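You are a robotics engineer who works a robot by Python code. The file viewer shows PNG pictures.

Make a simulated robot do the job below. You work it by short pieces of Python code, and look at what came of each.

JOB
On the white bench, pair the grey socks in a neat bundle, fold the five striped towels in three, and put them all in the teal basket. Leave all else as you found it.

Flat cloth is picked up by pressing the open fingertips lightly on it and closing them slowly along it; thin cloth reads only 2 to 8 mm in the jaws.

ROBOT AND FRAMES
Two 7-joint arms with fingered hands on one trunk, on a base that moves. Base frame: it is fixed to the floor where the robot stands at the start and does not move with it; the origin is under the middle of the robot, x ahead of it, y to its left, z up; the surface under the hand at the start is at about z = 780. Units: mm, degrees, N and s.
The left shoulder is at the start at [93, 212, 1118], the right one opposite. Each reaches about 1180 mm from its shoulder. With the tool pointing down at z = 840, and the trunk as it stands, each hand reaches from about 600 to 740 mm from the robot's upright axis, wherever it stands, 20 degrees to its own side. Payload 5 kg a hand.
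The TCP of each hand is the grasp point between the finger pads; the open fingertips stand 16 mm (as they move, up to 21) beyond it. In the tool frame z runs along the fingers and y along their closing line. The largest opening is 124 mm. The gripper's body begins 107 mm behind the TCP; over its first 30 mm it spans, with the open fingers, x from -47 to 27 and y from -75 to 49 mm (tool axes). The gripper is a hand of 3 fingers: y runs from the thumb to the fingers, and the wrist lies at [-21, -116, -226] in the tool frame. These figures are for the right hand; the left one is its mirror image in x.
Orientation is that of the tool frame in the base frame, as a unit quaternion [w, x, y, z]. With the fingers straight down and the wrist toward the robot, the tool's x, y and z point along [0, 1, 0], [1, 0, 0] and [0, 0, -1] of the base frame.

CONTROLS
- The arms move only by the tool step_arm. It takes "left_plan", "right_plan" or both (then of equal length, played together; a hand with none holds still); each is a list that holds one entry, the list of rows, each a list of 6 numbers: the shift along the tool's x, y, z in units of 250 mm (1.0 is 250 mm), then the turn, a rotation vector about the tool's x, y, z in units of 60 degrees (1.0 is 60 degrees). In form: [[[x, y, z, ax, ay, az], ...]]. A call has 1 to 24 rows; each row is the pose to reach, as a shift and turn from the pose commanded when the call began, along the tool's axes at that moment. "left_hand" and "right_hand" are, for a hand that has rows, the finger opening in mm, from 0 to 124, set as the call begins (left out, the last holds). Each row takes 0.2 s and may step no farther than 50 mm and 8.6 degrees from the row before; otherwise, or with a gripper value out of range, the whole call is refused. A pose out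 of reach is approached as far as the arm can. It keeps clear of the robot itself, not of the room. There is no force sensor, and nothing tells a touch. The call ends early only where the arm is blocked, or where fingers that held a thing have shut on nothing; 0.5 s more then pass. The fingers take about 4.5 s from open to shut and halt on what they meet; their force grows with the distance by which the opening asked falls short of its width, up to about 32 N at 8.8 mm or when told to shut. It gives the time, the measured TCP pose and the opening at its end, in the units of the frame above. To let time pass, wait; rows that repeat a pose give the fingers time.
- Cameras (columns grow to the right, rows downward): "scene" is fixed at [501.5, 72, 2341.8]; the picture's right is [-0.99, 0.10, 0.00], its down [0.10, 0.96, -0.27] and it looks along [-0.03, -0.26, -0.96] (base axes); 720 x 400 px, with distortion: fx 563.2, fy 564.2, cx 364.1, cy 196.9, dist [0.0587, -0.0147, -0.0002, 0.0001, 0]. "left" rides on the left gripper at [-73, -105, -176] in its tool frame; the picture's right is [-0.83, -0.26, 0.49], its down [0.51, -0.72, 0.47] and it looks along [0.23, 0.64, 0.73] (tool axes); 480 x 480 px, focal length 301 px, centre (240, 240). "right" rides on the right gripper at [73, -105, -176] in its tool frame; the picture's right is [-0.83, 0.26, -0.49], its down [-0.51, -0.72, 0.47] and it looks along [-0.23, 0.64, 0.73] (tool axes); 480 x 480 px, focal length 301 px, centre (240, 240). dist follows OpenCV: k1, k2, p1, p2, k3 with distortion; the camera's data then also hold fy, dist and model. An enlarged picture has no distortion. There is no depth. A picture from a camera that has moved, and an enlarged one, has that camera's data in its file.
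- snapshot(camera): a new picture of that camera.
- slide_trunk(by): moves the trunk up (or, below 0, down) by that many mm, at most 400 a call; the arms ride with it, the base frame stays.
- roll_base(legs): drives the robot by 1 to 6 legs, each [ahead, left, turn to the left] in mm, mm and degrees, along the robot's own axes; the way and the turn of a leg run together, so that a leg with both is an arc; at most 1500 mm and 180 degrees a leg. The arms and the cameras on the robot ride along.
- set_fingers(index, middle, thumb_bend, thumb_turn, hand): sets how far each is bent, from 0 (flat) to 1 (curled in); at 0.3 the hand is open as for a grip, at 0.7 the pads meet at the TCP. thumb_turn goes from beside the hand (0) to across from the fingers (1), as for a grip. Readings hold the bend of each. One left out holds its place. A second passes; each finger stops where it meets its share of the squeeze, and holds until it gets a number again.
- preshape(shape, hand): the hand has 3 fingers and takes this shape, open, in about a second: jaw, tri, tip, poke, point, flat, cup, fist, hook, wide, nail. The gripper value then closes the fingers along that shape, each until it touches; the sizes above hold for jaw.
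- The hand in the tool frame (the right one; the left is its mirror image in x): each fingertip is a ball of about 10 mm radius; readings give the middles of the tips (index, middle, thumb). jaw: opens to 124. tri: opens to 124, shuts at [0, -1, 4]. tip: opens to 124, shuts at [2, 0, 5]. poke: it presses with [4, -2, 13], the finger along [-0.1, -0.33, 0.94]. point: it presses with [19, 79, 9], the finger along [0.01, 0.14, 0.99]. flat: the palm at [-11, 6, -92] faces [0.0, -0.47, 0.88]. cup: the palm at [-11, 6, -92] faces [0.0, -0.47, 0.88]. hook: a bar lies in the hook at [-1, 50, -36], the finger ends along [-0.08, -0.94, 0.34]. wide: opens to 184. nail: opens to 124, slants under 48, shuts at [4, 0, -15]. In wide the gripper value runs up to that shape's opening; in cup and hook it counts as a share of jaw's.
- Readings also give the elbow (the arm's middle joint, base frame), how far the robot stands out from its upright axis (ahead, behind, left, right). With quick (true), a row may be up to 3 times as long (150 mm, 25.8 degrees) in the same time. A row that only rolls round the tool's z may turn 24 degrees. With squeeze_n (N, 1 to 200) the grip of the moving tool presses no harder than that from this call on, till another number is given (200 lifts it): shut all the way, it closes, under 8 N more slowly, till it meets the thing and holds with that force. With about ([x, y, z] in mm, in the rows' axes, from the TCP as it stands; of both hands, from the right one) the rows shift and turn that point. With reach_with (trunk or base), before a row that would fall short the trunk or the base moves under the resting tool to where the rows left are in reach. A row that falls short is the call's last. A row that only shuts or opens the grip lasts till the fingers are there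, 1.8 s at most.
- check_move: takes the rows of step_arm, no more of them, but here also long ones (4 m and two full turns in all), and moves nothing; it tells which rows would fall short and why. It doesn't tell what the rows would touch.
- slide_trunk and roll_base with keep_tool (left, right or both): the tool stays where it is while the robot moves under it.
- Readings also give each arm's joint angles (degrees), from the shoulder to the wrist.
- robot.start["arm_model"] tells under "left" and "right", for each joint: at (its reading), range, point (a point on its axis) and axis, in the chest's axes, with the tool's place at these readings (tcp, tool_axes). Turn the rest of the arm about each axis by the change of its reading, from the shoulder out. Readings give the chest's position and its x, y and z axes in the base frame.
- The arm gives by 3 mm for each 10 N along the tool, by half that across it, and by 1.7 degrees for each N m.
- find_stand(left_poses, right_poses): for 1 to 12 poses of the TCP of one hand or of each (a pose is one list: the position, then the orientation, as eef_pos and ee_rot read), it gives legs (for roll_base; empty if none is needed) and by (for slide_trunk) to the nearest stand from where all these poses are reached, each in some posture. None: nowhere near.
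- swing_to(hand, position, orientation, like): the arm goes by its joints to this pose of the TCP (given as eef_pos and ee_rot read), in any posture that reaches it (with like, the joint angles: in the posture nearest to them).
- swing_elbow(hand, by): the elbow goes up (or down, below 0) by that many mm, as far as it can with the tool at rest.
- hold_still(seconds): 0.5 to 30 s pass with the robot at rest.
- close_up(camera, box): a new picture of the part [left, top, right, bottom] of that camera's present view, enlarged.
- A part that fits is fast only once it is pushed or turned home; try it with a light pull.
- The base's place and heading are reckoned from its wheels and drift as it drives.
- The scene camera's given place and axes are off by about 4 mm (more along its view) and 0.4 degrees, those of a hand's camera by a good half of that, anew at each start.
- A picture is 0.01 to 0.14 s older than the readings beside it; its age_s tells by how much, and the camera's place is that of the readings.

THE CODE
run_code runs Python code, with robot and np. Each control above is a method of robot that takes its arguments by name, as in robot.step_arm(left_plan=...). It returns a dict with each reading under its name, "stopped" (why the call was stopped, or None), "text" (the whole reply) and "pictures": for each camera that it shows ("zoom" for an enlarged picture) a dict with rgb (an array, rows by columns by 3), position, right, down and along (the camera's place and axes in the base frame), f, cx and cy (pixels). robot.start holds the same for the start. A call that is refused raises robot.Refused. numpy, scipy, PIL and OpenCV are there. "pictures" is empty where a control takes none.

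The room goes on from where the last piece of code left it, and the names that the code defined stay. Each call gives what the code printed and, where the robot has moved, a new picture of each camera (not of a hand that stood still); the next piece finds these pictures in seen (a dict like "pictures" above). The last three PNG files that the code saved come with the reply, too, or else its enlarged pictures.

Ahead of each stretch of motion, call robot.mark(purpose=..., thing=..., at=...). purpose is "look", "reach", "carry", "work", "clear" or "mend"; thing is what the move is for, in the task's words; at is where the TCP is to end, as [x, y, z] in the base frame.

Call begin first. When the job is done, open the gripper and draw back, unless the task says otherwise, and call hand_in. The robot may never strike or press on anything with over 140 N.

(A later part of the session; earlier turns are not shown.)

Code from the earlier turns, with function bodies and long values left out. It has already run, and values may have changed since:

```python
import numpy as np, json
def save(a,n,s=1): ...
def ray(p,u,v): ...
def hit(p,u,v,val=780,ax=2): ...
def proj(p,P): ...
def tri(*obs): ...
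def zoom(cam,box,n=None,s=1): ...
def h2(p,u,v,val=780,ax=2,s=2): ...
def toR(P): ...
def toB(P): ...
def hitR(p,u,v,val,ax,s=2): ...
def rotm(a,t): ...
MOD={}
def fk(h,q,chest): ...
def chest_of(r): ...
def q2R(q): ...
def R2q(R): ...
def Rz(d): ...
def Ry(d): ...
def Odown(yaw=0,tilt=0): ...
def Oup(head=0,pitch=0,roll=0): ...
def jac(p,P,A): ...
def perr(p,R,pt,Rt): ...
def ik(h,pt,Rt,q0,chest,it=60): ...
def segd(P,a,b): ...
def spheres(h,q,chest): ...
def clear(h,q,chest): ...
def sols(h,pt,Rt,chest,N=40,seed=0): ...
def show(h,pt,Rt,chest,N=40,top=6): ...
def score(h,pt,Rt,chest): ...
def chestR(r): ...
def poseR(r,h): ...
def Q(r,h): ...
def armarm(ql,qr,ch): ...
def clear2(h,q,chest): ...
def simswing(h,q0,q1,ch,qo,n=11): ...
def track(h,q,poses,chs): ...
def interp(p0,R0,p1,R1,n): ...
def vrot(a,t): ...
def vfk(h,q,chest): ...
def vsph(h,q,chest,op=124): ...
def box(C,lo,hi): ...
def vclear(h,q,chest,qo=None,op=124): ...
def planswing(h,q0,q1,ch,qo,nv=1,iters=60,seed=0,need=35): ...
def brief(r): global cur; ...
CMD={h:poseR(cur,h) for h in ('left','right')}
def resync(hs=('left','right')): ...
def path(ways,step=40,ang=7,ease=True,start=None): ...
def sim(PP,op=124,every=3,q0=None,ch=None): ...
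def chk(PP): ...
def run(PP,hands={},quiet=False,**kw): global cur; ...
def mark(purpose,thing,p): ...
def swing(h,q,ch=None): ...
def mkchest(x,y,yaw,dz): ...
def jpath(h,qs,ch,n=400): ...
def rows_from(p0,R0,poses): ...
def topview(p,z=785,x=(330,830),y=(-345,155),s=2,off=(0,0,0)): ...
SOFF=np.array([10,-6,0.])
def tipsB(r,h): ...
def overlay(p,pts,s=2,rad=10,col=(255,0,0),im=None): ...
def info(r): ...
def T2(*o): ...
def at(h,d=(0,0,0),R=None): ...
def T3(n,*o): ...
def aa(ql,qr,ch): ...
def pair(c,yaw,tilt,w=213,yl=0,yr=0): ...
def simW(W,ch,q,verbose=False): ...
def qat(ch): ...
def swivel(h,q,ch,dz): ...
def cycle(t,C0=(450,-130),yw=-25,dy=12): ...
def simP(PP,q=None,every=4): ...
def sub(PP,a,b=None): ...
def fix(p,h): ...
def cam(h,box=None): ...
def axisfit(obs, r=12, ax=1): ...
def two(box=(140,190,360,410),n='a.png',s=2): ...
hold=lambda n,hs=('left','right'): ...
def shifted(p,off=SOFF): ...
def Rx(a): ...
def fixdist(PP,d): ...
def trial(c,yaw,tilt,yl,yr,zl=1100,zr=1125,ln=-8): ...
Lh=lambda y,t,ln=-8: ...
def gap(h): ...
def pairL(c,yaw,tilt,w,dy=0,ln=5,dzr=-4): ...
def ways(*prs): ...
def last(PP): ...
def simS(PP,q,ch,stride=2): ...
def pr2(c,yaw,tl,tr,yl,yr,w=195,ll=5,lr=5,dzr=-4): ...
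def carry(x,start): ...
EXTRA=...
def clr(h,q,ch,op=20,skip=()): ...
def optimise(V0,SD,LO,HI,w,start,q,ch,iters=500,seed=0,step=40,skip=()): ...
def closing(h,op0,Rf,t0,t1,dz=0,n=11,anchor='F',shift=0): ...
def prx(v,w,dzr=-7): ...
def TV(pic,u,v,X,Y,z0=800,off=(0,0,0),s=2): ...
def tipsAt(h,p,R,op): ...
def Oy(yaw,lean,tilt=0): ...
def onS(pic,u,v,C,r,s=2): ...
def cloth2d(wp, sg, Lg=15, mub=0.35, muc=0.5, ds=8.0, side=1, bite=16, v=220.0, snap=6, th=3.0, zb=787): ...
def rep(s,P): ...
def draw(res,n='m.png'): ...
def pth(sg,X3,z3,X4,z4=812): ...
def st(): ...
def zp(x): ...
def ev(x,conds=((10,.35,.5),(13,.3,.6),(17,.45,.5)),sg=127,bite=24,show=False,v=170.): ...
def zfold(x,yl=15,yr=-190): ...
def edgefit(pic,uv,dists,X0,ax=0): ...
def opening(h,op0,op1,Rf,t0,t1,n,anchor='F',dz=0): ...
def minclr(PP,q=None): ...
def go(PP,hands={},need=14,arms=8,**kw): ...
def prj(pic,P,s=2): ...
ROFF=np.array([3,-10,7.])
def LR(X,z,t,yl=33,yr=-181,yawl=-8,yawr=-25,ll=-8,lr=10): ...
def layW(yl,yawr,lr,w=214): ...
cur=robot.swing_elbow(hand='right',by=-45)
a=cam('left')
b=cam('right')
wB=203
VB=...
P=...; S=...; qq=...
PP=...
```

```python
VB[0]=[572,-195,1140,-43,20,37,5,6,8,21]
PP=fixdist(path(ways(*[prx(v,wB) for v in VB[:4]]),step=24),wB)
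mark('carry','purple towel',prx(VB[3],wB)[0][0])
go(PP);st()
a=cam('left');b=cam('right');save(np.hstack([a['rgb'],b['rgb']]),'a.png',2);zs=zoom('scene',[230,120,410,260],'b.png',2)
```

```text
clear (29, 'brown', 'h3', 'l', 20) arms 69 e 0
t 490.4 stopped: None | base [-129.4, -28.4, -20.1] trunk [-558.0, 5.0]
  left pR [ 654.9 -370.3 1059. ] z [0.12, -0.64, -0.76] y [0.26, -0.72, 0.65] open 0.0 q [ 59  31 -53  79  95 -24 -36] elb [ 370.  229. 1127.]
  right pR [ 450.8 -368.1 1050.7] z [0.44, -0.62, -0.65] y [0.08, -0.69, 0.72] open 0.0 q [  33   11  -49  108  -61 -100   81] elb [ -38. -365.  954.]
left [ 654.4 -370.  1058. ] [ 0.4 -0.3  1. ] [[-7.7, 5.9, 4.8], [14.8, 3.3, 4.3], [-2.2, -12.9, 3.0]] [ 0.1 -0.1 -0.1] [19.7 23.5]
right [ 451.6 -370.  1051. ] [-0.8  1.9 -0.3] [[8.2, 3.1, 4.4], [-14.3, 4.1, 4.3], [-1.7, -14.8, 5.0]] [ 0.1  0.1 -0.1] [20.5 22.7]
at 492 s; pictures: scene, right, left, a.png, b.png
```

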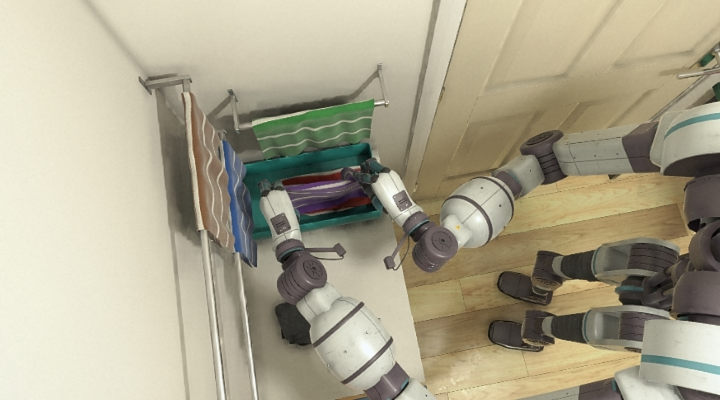

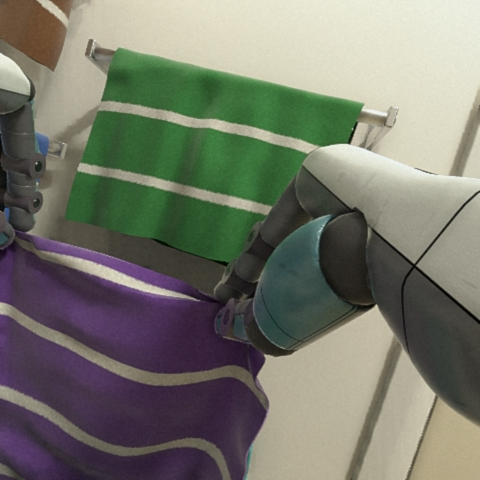

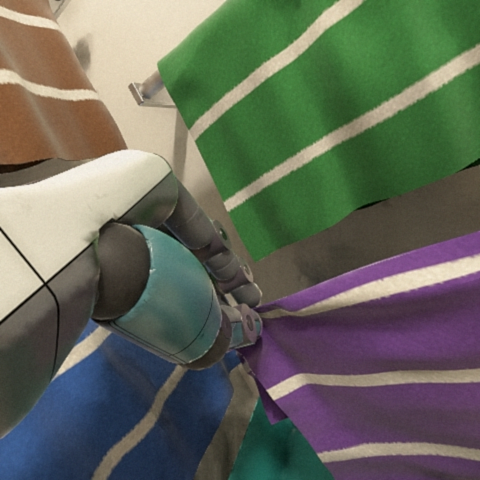

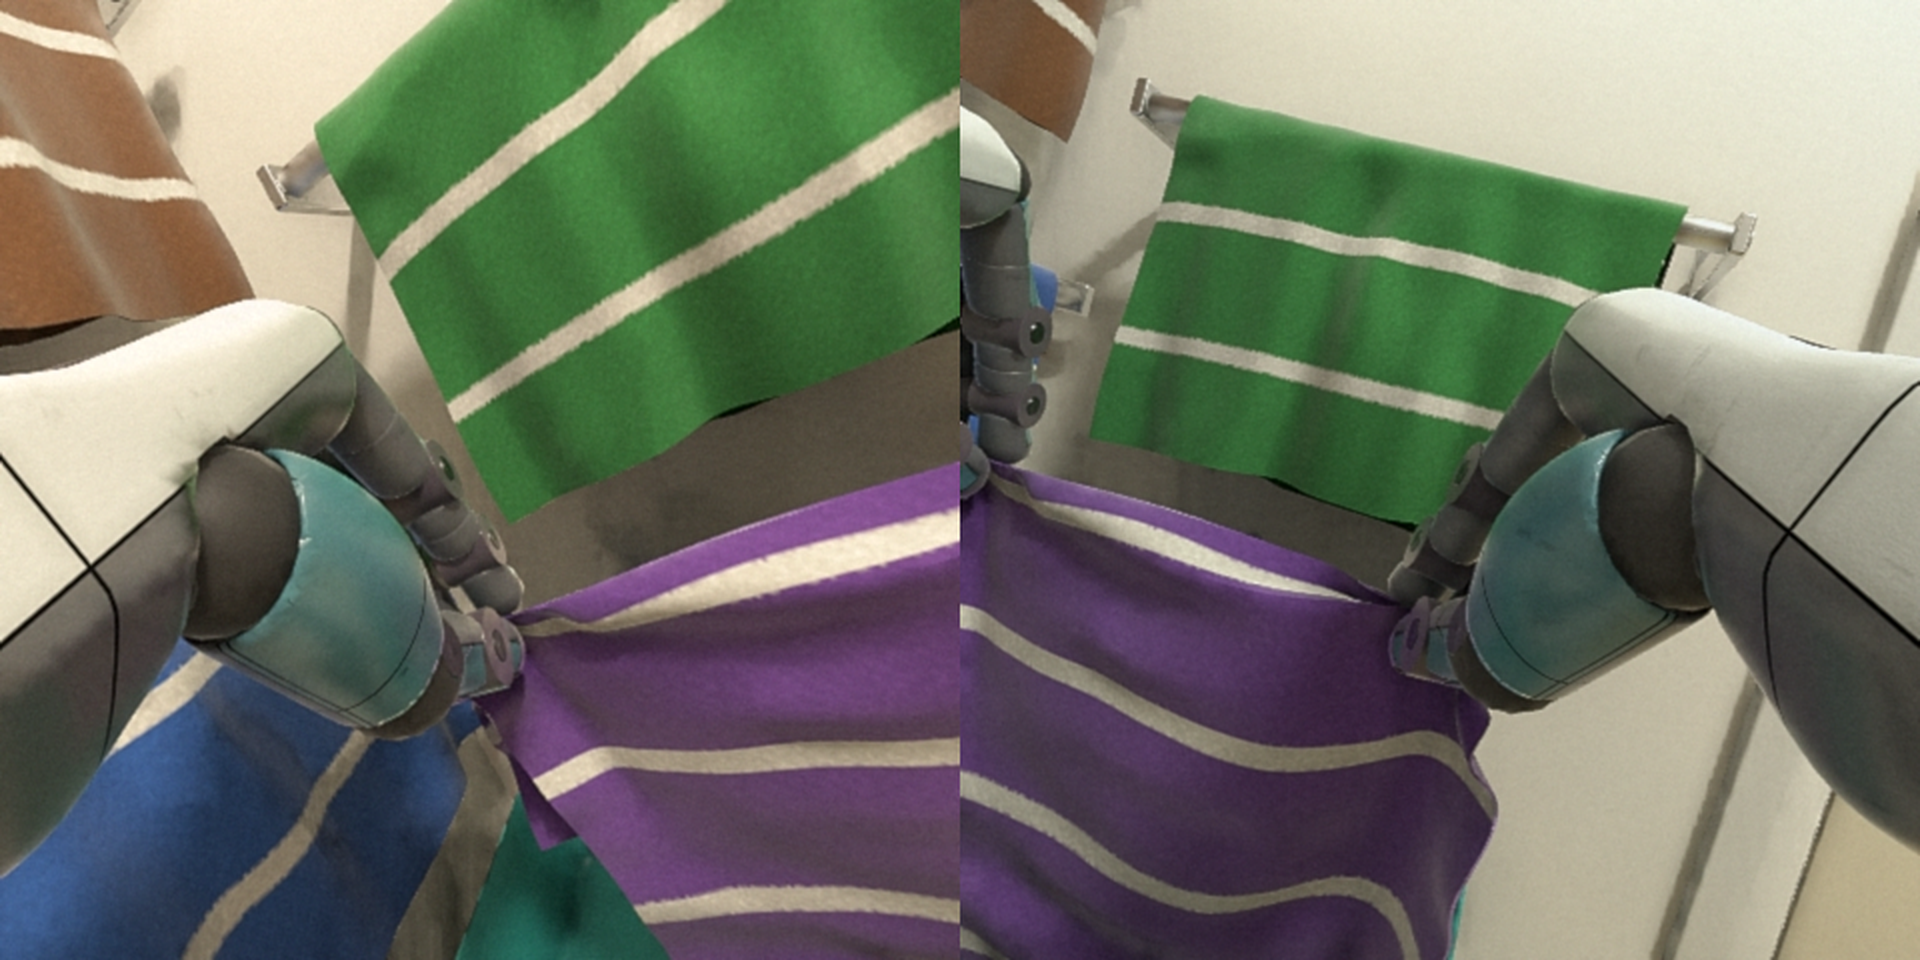

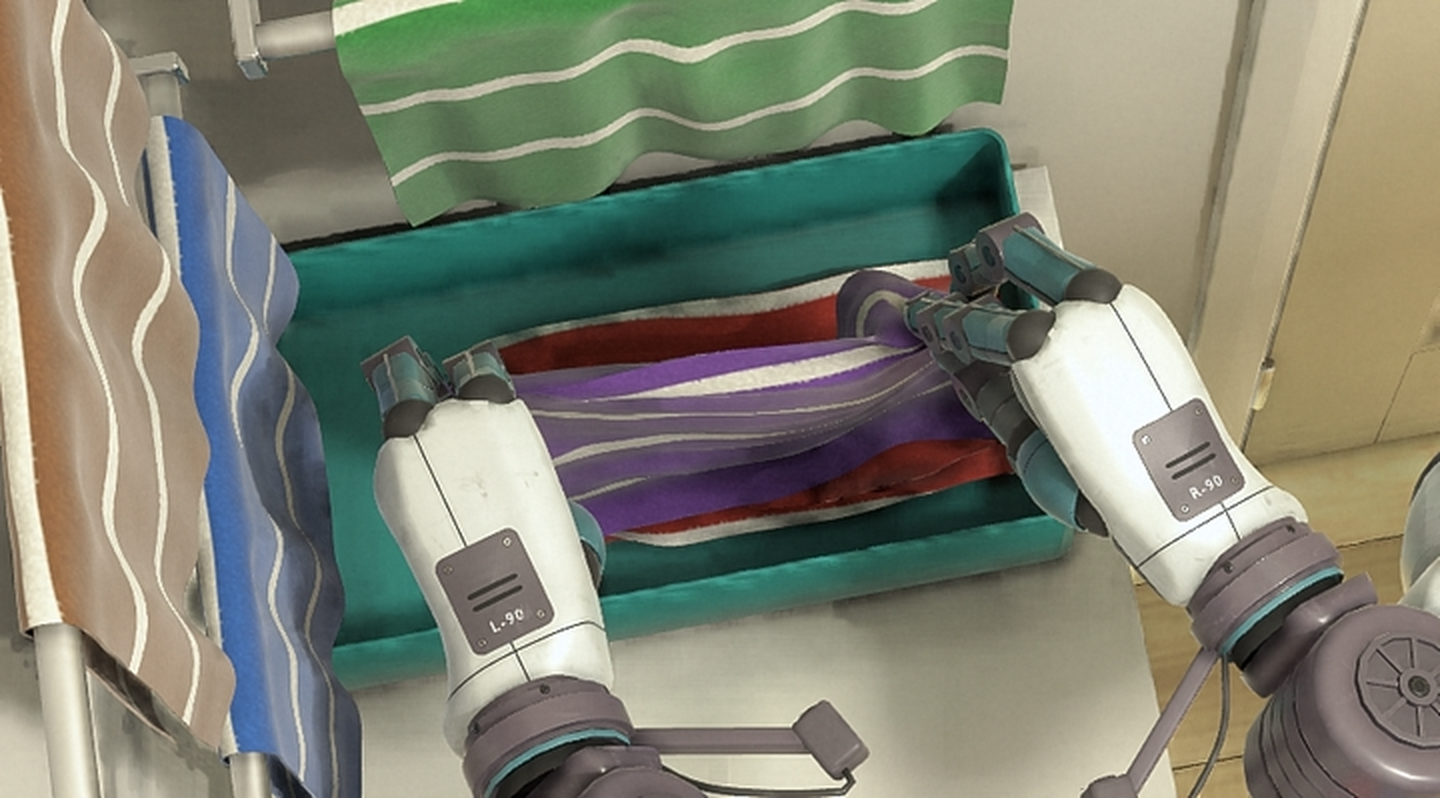

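```python
aG,bG,zG=a,b,zs
save(topview(zs,803,(380,790),(-560,-290),2.5,SOFF),'a.png')
```

```text
at 492 s; pictures: a.png
```

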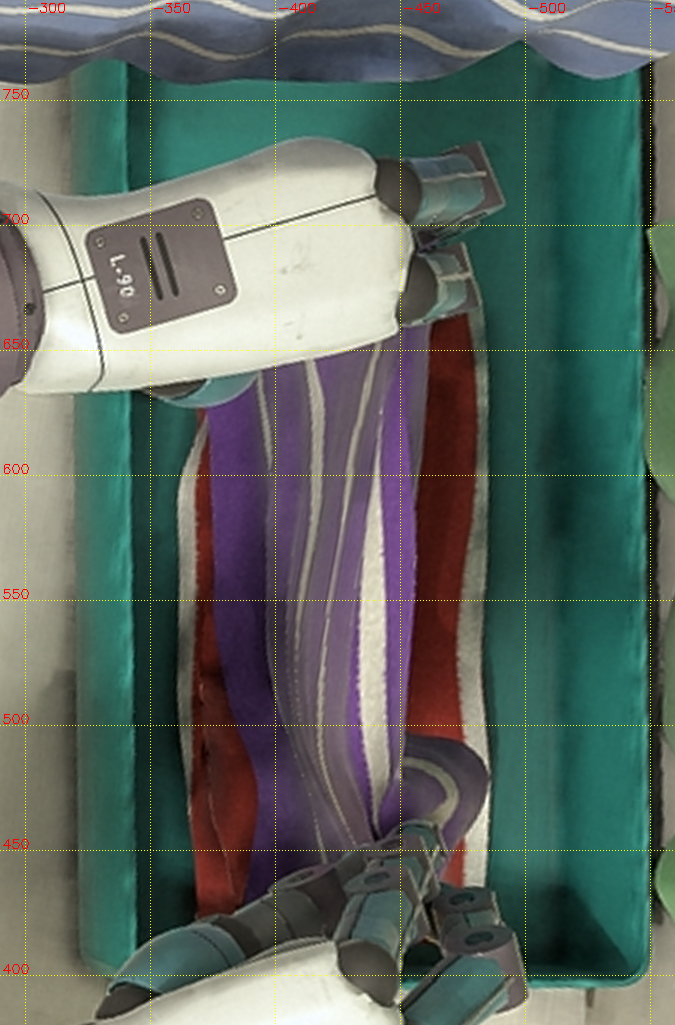

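```python
VF=np.array([[553,-356,1058,-90,42,42,16,22,5,16],
[553,-360,1040,-90,44,44,16,21,5,15],
[553,-430,988,-90,56,52,15,16,3,9],
[553,-498,930,-90,58,56,13,18,7,2]],float)
PP=fixdist(path(ways(*[prx(v,wB) for v in VF]),step=14),wB);simP(PP)
SKIP=('green',)
mark('work','purple towel',prx(VF[-1],wB)[0][0])
go(PP);st()
a=cam('left');b=cam('right');save(np.hstack([a['rgb'],b['rgb']]),'a.png',2);zs=zoom('scene',[230,120,410,260],'b.png',2)
```

```text
sim n 17 e 0 clear (-2, 'green', 'kn', 'l', 11) lim (14, 'r', 6, 3) arms (36, 'cam', 'cam', 9) |q6|min 23
    [ 51   1 -23  42 121 -39 -99] [ 33  17 -50  89 -64 -93  89] Relb [ -66. -411.  962.]
clear (30, 'blue', 'h3', 'l', 0) arms 36 e 0
t 495.8 stopped: None | base [-129.4, -28.3, -20.1] trunk [-558.0, 5.0]
  left pR [ 654.9 -498.6  931.1] z [0.13, -0.82, -0.55] y [0.22, -0.52, 0.82] open 0.0 q [ 51   1 -23  42 120 -38 -99] elb [ 279.   19. 1046.]
  right pR [ 451.  -497.1  923.8] z [0.28, -0.79, -0.55] y [0.14, -0.53, 0.84] open 0.0 q [ 33  18 -50  89 -64 -94  90] elb [ -65. -412.  963.]
left [ 654.4 -498.   930. ] [ 0.5 -0.6  1.1] [[-7.7, 5.9, 4.8], [14.8, 3.3, 4.3], [0.0, -11.3, 3.3]] [ 0.3 -0.   0.1] [18.9 20.8]
right [ 451.6 -498.   923. ] [-0.6  0.9  0.8] [[8.2, 3.1, 4.4], [-14.3, 4.1, 4.3], [-1.7, -14.8, 5.0]] [-0.2 -0.1  0. ] [20.5 22.7]
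at 497 s; pictures: scene, right, left, a.png, b.png
```

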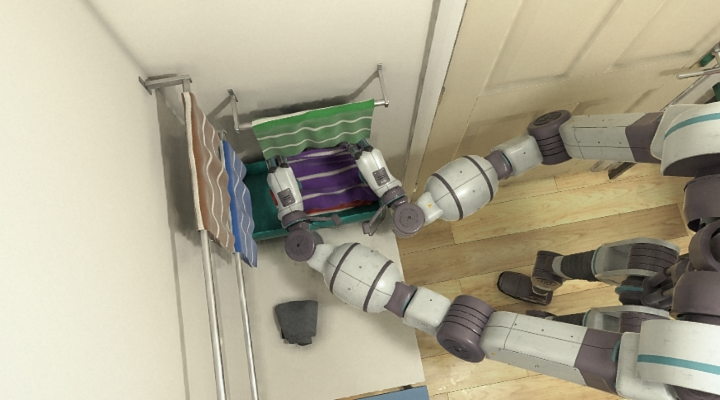

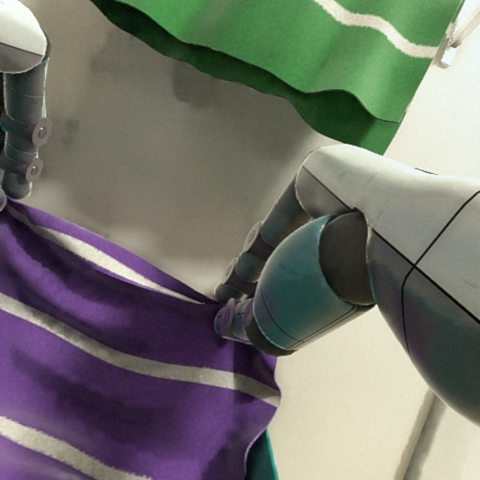

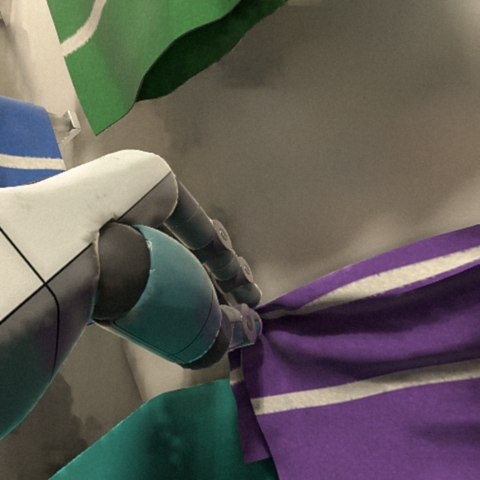

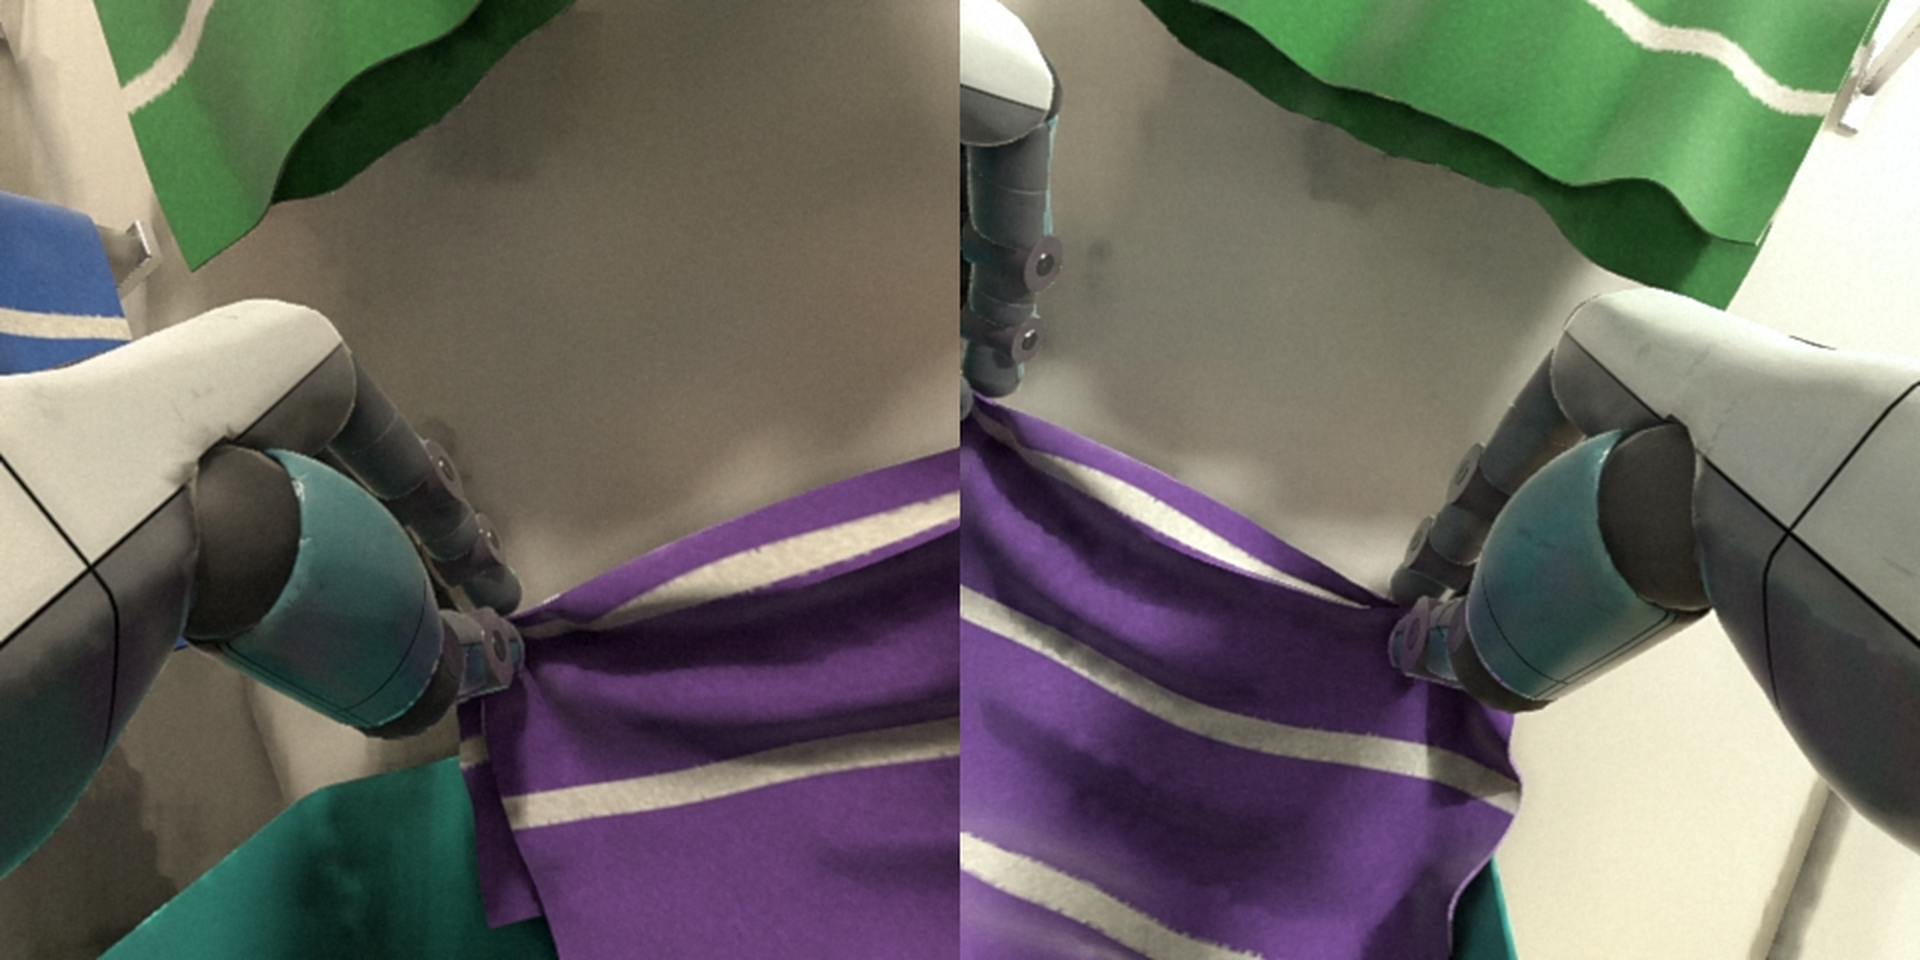

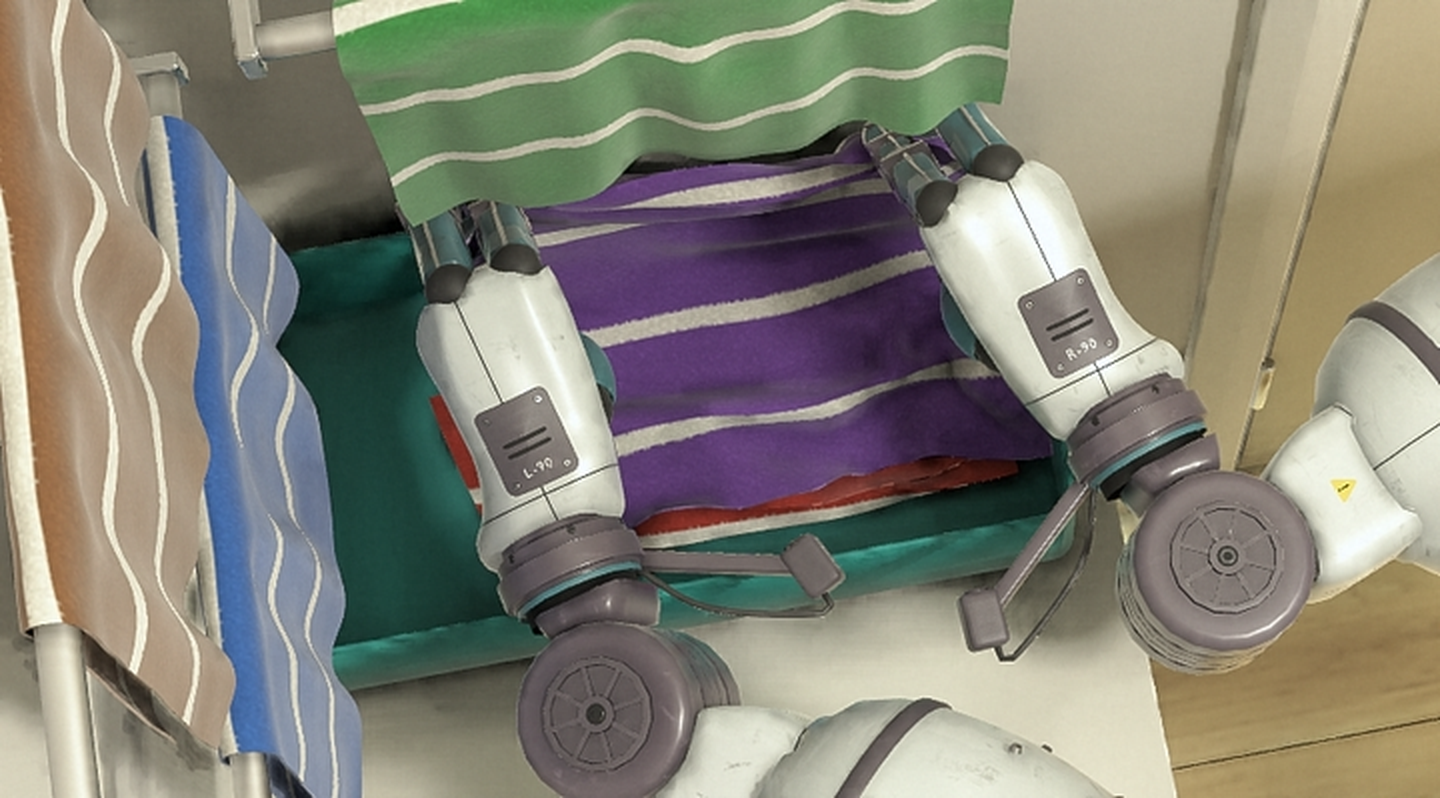

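```python
save(topview(zs,803,(380,790),(-560,-290),2.5,SOFF),'a.png')
```

```text
at 497 s; pictures: a.png
```

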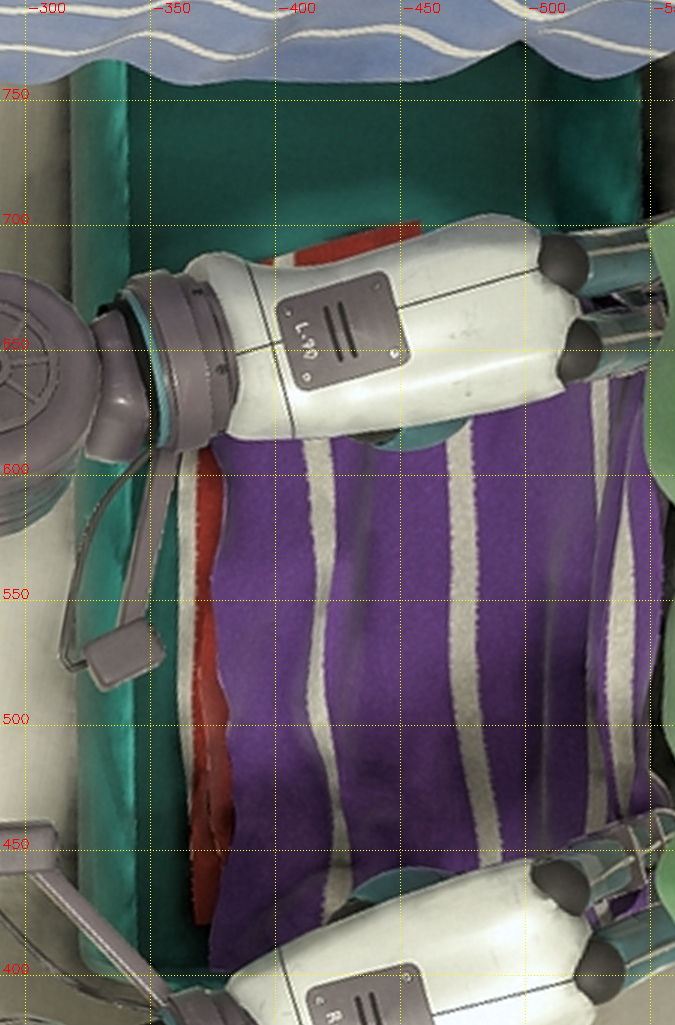

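```python
VF=np.array([[555,-479,913,-90,46,50,17,21,3,0],
[556,-437,869,-90,17,17,13,19,-2,2],
[556,-395,826,-90,-1,-4,18,21,-3,1]],float)
PP=fixdist(path(ways(*[prx(v,wB) for v in VF]),step=13,ang=5.5),wB);simP(PP)
mark('work','purple towel',prx(VF[-1],wB)[0][0])
go(PP);st()
a=cam('left');b=cam('right');save(np.hstack([a['rgb'],b['rgb']]),'a.png',2);zs=zoom('scene',[230,120,410,260],'b.png',2)
```

```text
sim n 15 e 0 clear (20, 'blue', 'h3', 'l', 12) lim (19, 'r', 6, 12) arms (28, 'cam', 'cam', 14) |q6|min 25
    [ 70  14 -75  49  73 -41 -19] [ 31   7 -29  91 -14 -96  68] Relb [ -35. -344.  948.]
clear (20, 'blue', 'h3', 'l', 12) arms 28 e 0
t 500.8 stopped: None | base [-129.4, -28.4, -20.1] trunk [-558.0, 5.0]
  left pR [ 658.4 -395.6  827.1] z [0.05, 0.02, -1.0] y [0.31, -0.95, -0.0] open 0.0 q [ 70  14 -75  48  73 -41 -19] elb [ 380.   66. 1162.]
  right pR [ 454.3 -393.5  819. ] z [-0.0, 0.06, -1.0] y [0.36, -0.93, -0.06] open 0.0 q [ 31   7 -29  92 -14 -96  69] elb [ -36. -344.  948.]
left [ 657.4 -395.   826. ] [ 1.  -0.6  1.1] [[-7.7, 5.9, 4.8], [14.8, 3.3, 4.3], [-0.2, -13.1, 3.4]] [-0.  -0.1 -0.1] [20.5 22.2]
right [ 454.6 -395.   819. ] [-0.2  1.5 -0. ] [[8.2, 3.1, 4.4], [-14.3, 4.1, 4.3], [-1.7, -14.8, 5.0]] [-0.1 -0.2  0. ] [20.5 22.7]
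at 501 s; pictures: scene, right, left, a.png, b.png
```

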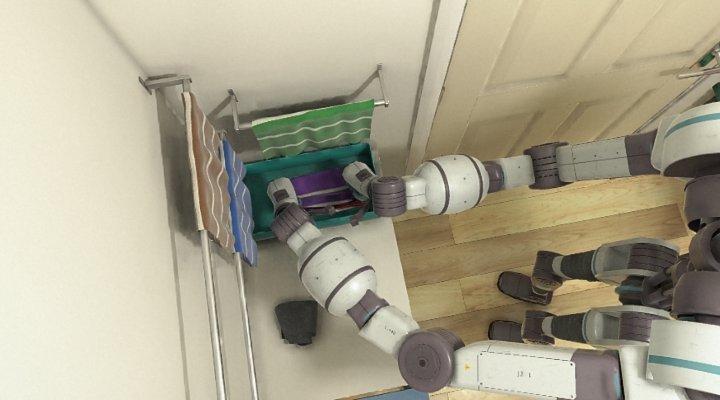

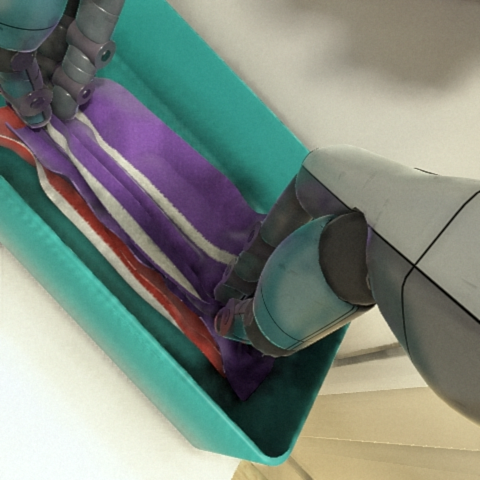

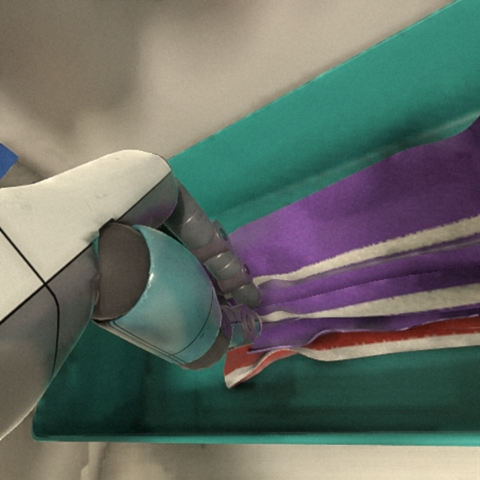

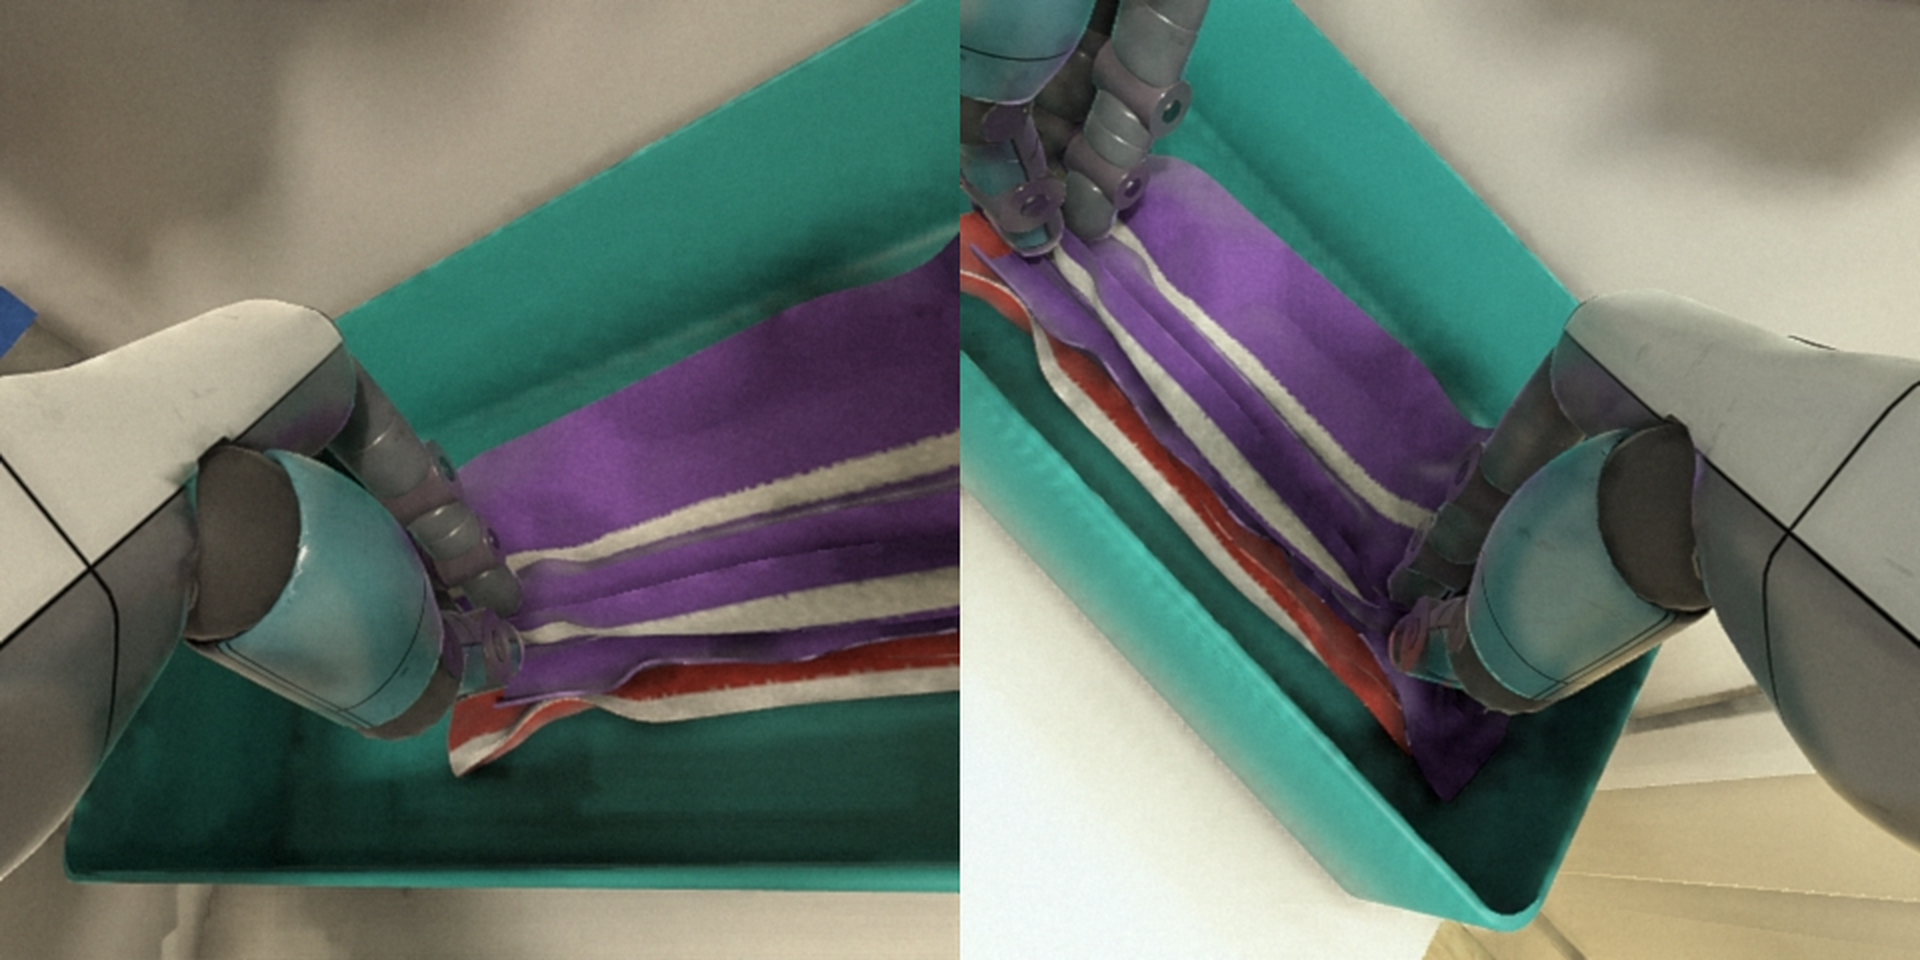

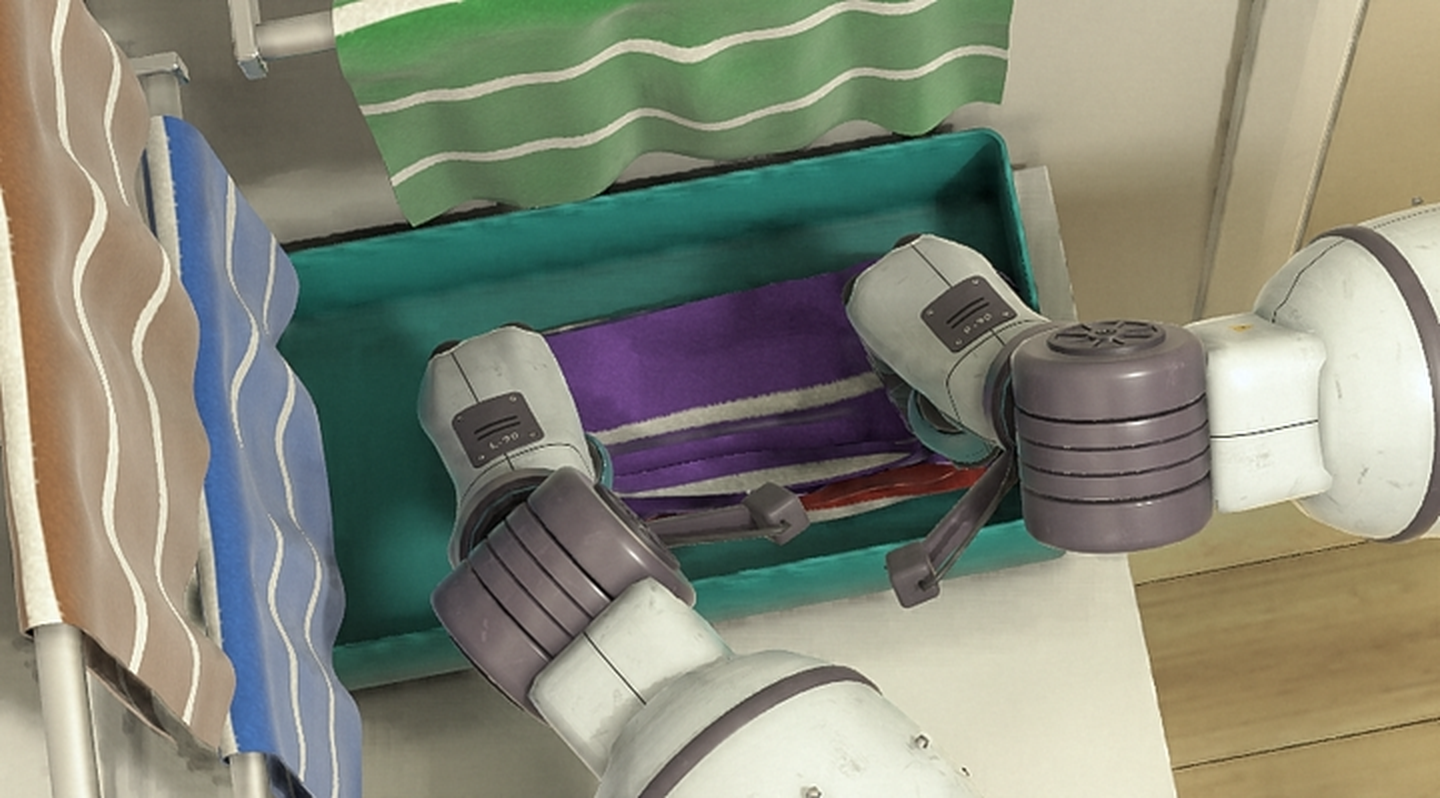

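```python
zz=shifted(zG)
T3('far end L+R',(aG,278,185),(shifted(bG,ROFF),1145-960,100))
T3('far end L+S',(aG,278,185),(zz,250,45))
T3('far end R+S',(bG,1145-960,100),(zz,250,45))
T3('towel far L+R',(aG,322,150),(shifted(bG,ROFF),1190-960,110))
sg=zoom('scene',[230,60,410,170],'b.png',2)
for nm,pic,pts in(('L',aG,[(278,185),(322,150),(316,126),(455,0),(512,524)]),('R',bG,[(185,100),(230,110),(237,97),(727,207),(718,232),(780,234),(130,437)])):
    for uv in pts: print(nm,uv,np.round(hitR(pic,*uv,-464,1)))
```

```text
far end L+R    [ 690.8 -452.5 1240.3] [5.9, 5.9]
far end L+S    [ 695.8 -460.3 1250.1] [1.8, 1.8]
far end R+S    [ 699.6 -464.7 1236. ] [4.0, 4.0]
towel far L+R  [ 664.4 -454.4 1240.4] [5.1, 5.1]
L (278, 185) [ 700. -464. 1252.]
L (322, 150) [ 671. -464. 1250.]
L (316, 126) [ 668. -464. 1260.]
L (455, 0) [ 590. -464. 1258.]
L (512, 524) [ 677. -464. 1056.]
R (185, 100) [ 704. -464. 1236.]
R (230, 110) [ 675. -464. 1236.]
R (237, 97) [ 673. -464. 1244.]
R (727, 207) [ 405. -464. 1243.]
R (718, 232) [ 406. -464. 1231.]
R (780, 234) [ 379. -464. 1237.]
R (130, 437) [ 683. -464. 1045.]
at 501 s; pictures: b.png
```

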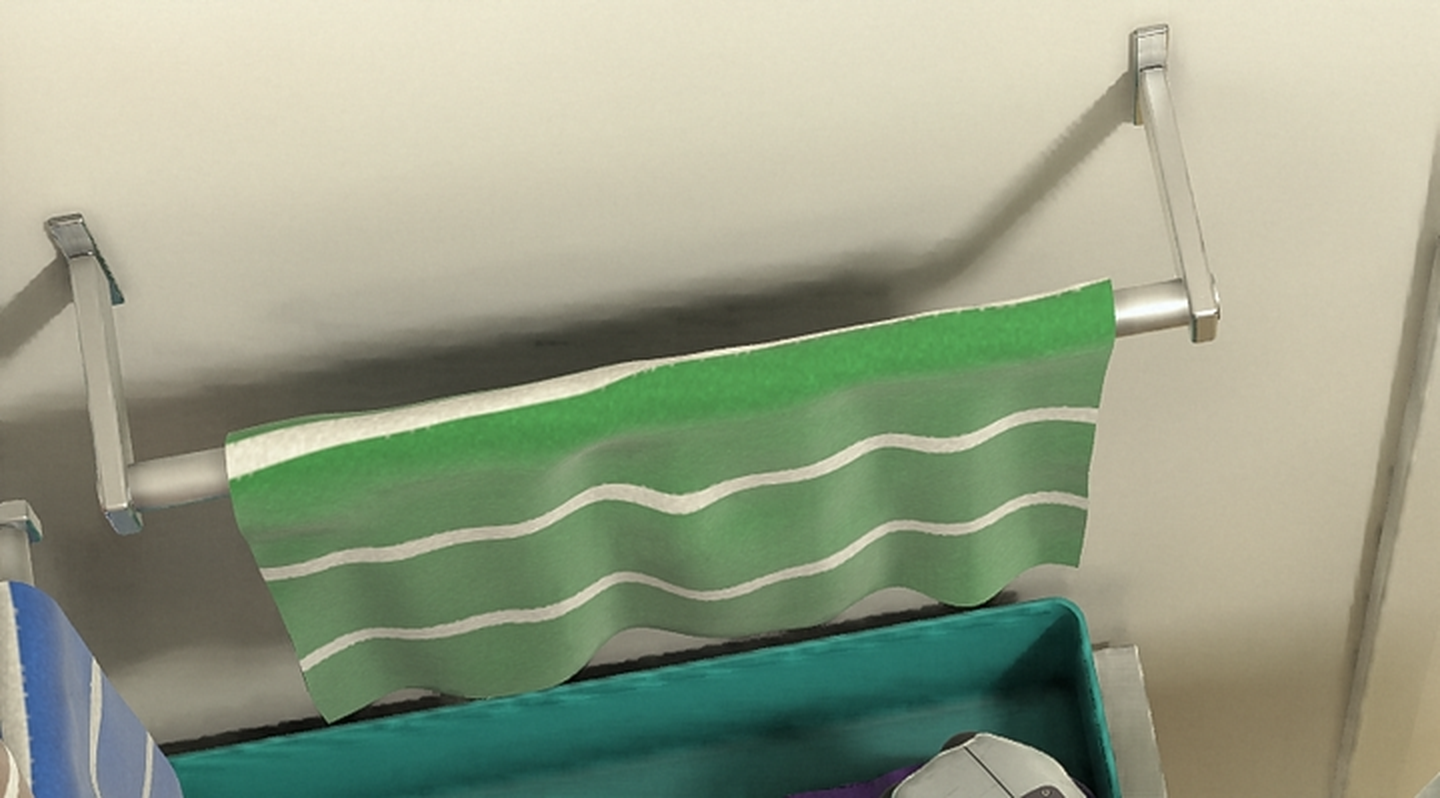

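```python
wG=209;SKIP=()
def seq(Vs,w,q=None,S=None,step=25,dzr=-7):
    S=S or dict(CMD)
    for v in Vs:
        P=path(ways(prx(v,w,dzr)),start=S,step=step);print(np.round(v).astype(int).tolist());q=simP(P,q);S={h:P[h][-1] for h in P}
    return q,S
EX0=dict(EXTRA)
VG=np.array([[556,-392,890,-90,6,8,17,18,0,4],
[548,-350,1060,-90,25,25,14,22,0,16],
[540,-345,1230,-90,30,30,10,18,0,16],
[536,-420,1305,-90,30,30,6,10,0,8],
[536,-459,1250,-90,30,30,4,6,0,4],
[536,-405,1274,-90,30,30,4,6,0,4]],float)
EXTRA.pop('green');q,S=seq(VG,wG,dzr=-13);EXTRA.update(EX0)
print([np.round(MOD[h]['rng']).astype(int).tolist() for h in MOD])
```

```text
[556, -392, 890, -90, 6, 8, 17, 18, 0, 4]
sim n 5 e 0 clear (14, 'blue', 'h3', 'l', 3) lim (16, 'r', 6, 3) arms (31, 'cam', 'cam', 0) |q6|min 41
    [ 71  19 -72  57  77 -41 -20] [ 31   8 -34  98 -26 -99  74] Relb [ -42. -346.  946.]
[548, -350, 1060, -90, 25, 25, 14, 22, 0, 16]
sim n 10 e 0 clear (15, 'blue', 'h3', 'l', 0) lim (11, 'r', 6, 8) arms (56, 'cam', 'cam', 0) |q6|min 35
    [ 69  34 -63  80  83 -35 -21] [  33   10  -44  114  -44 -104   76] Relb [ -29. -361.  956.]
[540, -345, 1230, -90, 30, 30, 10, 18, 0, 16]
sim n 9 e 0 clear (32, 'brown', 'h3', 'l', 1) lim (0, 'r', 6, 6) arms (80, 'cam', 'cam', 7) |q6|min 36
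    [ 77  36 -58  84  91 -42 -21] [  45    2  -41  118  -52 -115   59] Relb [  71. -338. 1008.]
[536, -420, 1305, -90, 30, 30, 6, 10, 0, 8]
sim n 7 e 0 clear (36, 'brown', 'fore0', 'l', 4) lim (0, 'r', 6, 0) arms (49, 'cam', 'cam', 6) |q6|min 43
    [ 85  26 -58  74  93 -48 -23] [  51   -5  -27  113  -60 -115   40] Relb [ 129. -306. 1050.]
[536, -459, 1250, -90, 30, 30, 4, 6, 0, 4]
sim n 5 e 0 clear (20, 'brown', 'fore0', 'l', 4) lim (0, 'r', 6, 0) arms (34, 'cam', 'cam', 4) |q6|min 46
    [ 82  22 -58  69  95 -46 -30] [  48   -3  -25  109  -59 -114   43] Relb [ 104. -319. 1030.]
[536, -405, 1274, -90, 30, 30, 4, 6, 0, 4]
sim n 5 e 0 clear (20, 'brown', 'fore0', 'l', 0) lim (0, 'r', 6, 1) arms (34, 'cam', 'cam', 0) |q6|min 46
    [ 82  28 -57  75  96 -48 -28] [  49   -9  -27  109  -66 -115   39] Relb [ 126. -270. 1039.]
[[[-66, 170], [-23, 147], [-147, 147], [2, 144], [-164, 164], [-115, 115], [-172, 172]], [[-66, 170], [-23, 147], [-147, 147], [2, 144], [-164, 164], [-115, 115], [-172, 172]]]
at 501 s; pictures: none, as the robot has not moved
```

```python
ch=chestR(cur);q0={h:Q(cur,h) for h in CMD}
EXTRA.pop('green',None)
for tr,yr,lr in [(30,6,4),(30,15,10),(40,15,10),(45,12,8),(45,15,14),(20,15,10),(35,20,15)]:
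    V=VG.copy();V[3:,5]=tr;V[3:,7]=yr;V[3:,9]=lr;V[2,[5,7,9]]=[tr,24,20]
    PP=path(ways(*[prx(v,wG,-13) for v in V]),step=25);print(tr,yr,lr);simP(PP)
EXTRA.update(EX0)
```

```text
30 6 4
sim n 29 e 0 clear (14, 'blue', 'h3', 'l', 2) lim (0, 'r', 6, 18) arms (30, 'cam', 'cam', 22) |q6|min 35
    [ 82  28 -57  75  96 -48 -28] [  49   -9  -27  109  -67 -115   39] Relb [ 126. -269. 1039.]
30 15 10
sim n 29 e 0 clear (14, 'blue', 'h3', 'l', 2) lim (0, 'r', 6, 19) arms (32, 'cam', 'cam', 0) |q6|min 35
    [ 82  28 -57  75  96 -48 -28] [  48    0  -31  117  -53 -115   46] Relb [  99. -332. 1029.]
40 15 10
sim n 29 e 0 clear (14, 'blue', 'h3', 'l', 2) lim (0, 'r', 6, 20) arms (32, 'cam', 'cam', 0) |q6|min 35
    [ 82  28 -57  75  96 -48 -28] [  50    6  -41  116  -56 -115   52] Relb [  84. -383. 1037.]
45 12 8
sim n 29 e 0 clear (14, 'blue', 'h3', 'l', 2) lim (0, 'r', 6, 20) arms (32, 'cam', 'cam', 0) |q6|min 35
    [ 82  28 -57  75  96 -48 -28] [  50    6  -42  113  -62 -115   51] Relb [  86. -378. 1037.]
45 15 14
sim n 29 e 0 clear (14, 'blue', 'h3', 'l', 2) lim (1, 'r', 6, 22) arms (32, 'cam', 'cam', 0) |q6|min 35
    [ 82  28 -57  75  96 -48 -28] [  50    9  -45  116  -59 -114   59] Relb [  72. -401. 1036.]
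20 15 10
sim n 29 e 0 clear (14, 'blue', 'h3', 'l', 2) lim (0, 'r', 6, 18) arms (32, 'cam', 'cam', 0) |q6|min 35
    [ 82  28 -57  75  96 -48 -28] [  48   -9  -22  116  -53 -114   39] Relb [ 119. -273. 1033.]
35 20 15
sim n 29 e 0 clear (14, 'blue', 'h3', 'l', 2) lim (1, 'r', 6, 20) arms (32, 'cam', 'cam', 0) |q6|min 35
    [ 82  28 -57  75  96 -48 -28] [  49    9  -40  120  -47 -113   57] Relb [  69. -403. 1035.]
at 501 s; pictures: none, as the robot has not moved
```

```python
mark('clear','purple towel',(650,-388,890))
P={h:[at(h,(0,2*i,0.5*i)) for i in range(1,5)] for h in CMD}
run(P,{'left':30,'right':30},quiet=True)
VG=np.array([[552,-386,885,-90,4,6,17,19,-1,4],
[546,-350,1060,-90,25,27,14,23,0,17],
[540,-345,1225,-90,30,38,10,22,0,18],
[536,-415,1305,-90,30,40,5,14,0,10]],float)
PP=path(ways(prx(VG[0],204),prx(VG[1],206,-9),prx(VG[2],wG,-13),prx(VG[3],wG,-13)),step=36);simP(PP);chk(PP)
n=4
go({h:PP[h][:n] for h in PP},quiet=True)
mark('reach','green towel',PP['left'][-1][0])
go({h:PP[h][n:] for h in PP},{'left':48,'right':48});st()
a=cam('left');b=cam('right');save(np.hstack([a['rgb'],b['rgb']]),'a.png',2);zs=zoom('scene',[230,60,410,260],'b.png',2)
```

```text
sim n 17 e 0 clear (19, 'blue', 'h3', 'l', 0) lim (0, 'r', 6, 13) arms (33, 'cam', 'cam', 0) |q6|min 35
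    [ 85  27 -57  74  95 -49 -25] [  52    5  -38  116  -56 -115   49] Relb [ 101. -378. 1050.]
every row is in reach
left fingertips at the last pose, as now bent (base frame): [[666.0, -389.0, 1314.0], [689.0, -384.0, 1314.0], [667.0, -343.0, 1290.0]]
right fingertips at the last pose, as now bent (base frame): [[474.0, -397.0, 1307.0], [452.0, -403.0, 1303.0], [459.0, -361.0, 1272.0]]
clear (19, 'blue', 'h3', 'l', 0) arms 33 e 0
clear (27, 'blue', 'h3', 'l', 0) arms 68 e 0
t 507.7 stopped: None | base [-129.4, -28.4, -20.1] trunk [-558.0, 5.0]
  left pR [ 639.9 -415.8 1305.4] z [0.05, -0.5, -0.86] y [0.08, -0.86, 0.5] open 46.6 q [ 85  27 -58  74  95 -48 -25] elb [ 436.  161. 1293.]
  right pR [ 430.3 -413.8 1291.5] z [0.28, -0.62, -0.73] y [0.07, -0.75, 0.66] open 47.5 q [  50    2  -35  116  -60 -112   46] elb [ 100. -353. 1038.]
left [ 640.5 -415.  1305. ] [-0.6 -0.8  0.4] [[-7.7, 33.7, 5.4], [16.4, 34.5, 5.5], [-1.0, -35.2, 4.2]] [-0.1 -0.1  0.3] [69.2 71.9]
right [ 431.5 -415.  1292. ] [-1.2  1.2 -0.5] [[9.4, 32.7, 4.7], [-14.9, 34.0, 4.4], [-0.6, -35.4, 4.2]] [ 0.1  0.  -0.1] [68.8 70.9]
at 508 s; pictures: scene, right, left, a.png, b.png
```

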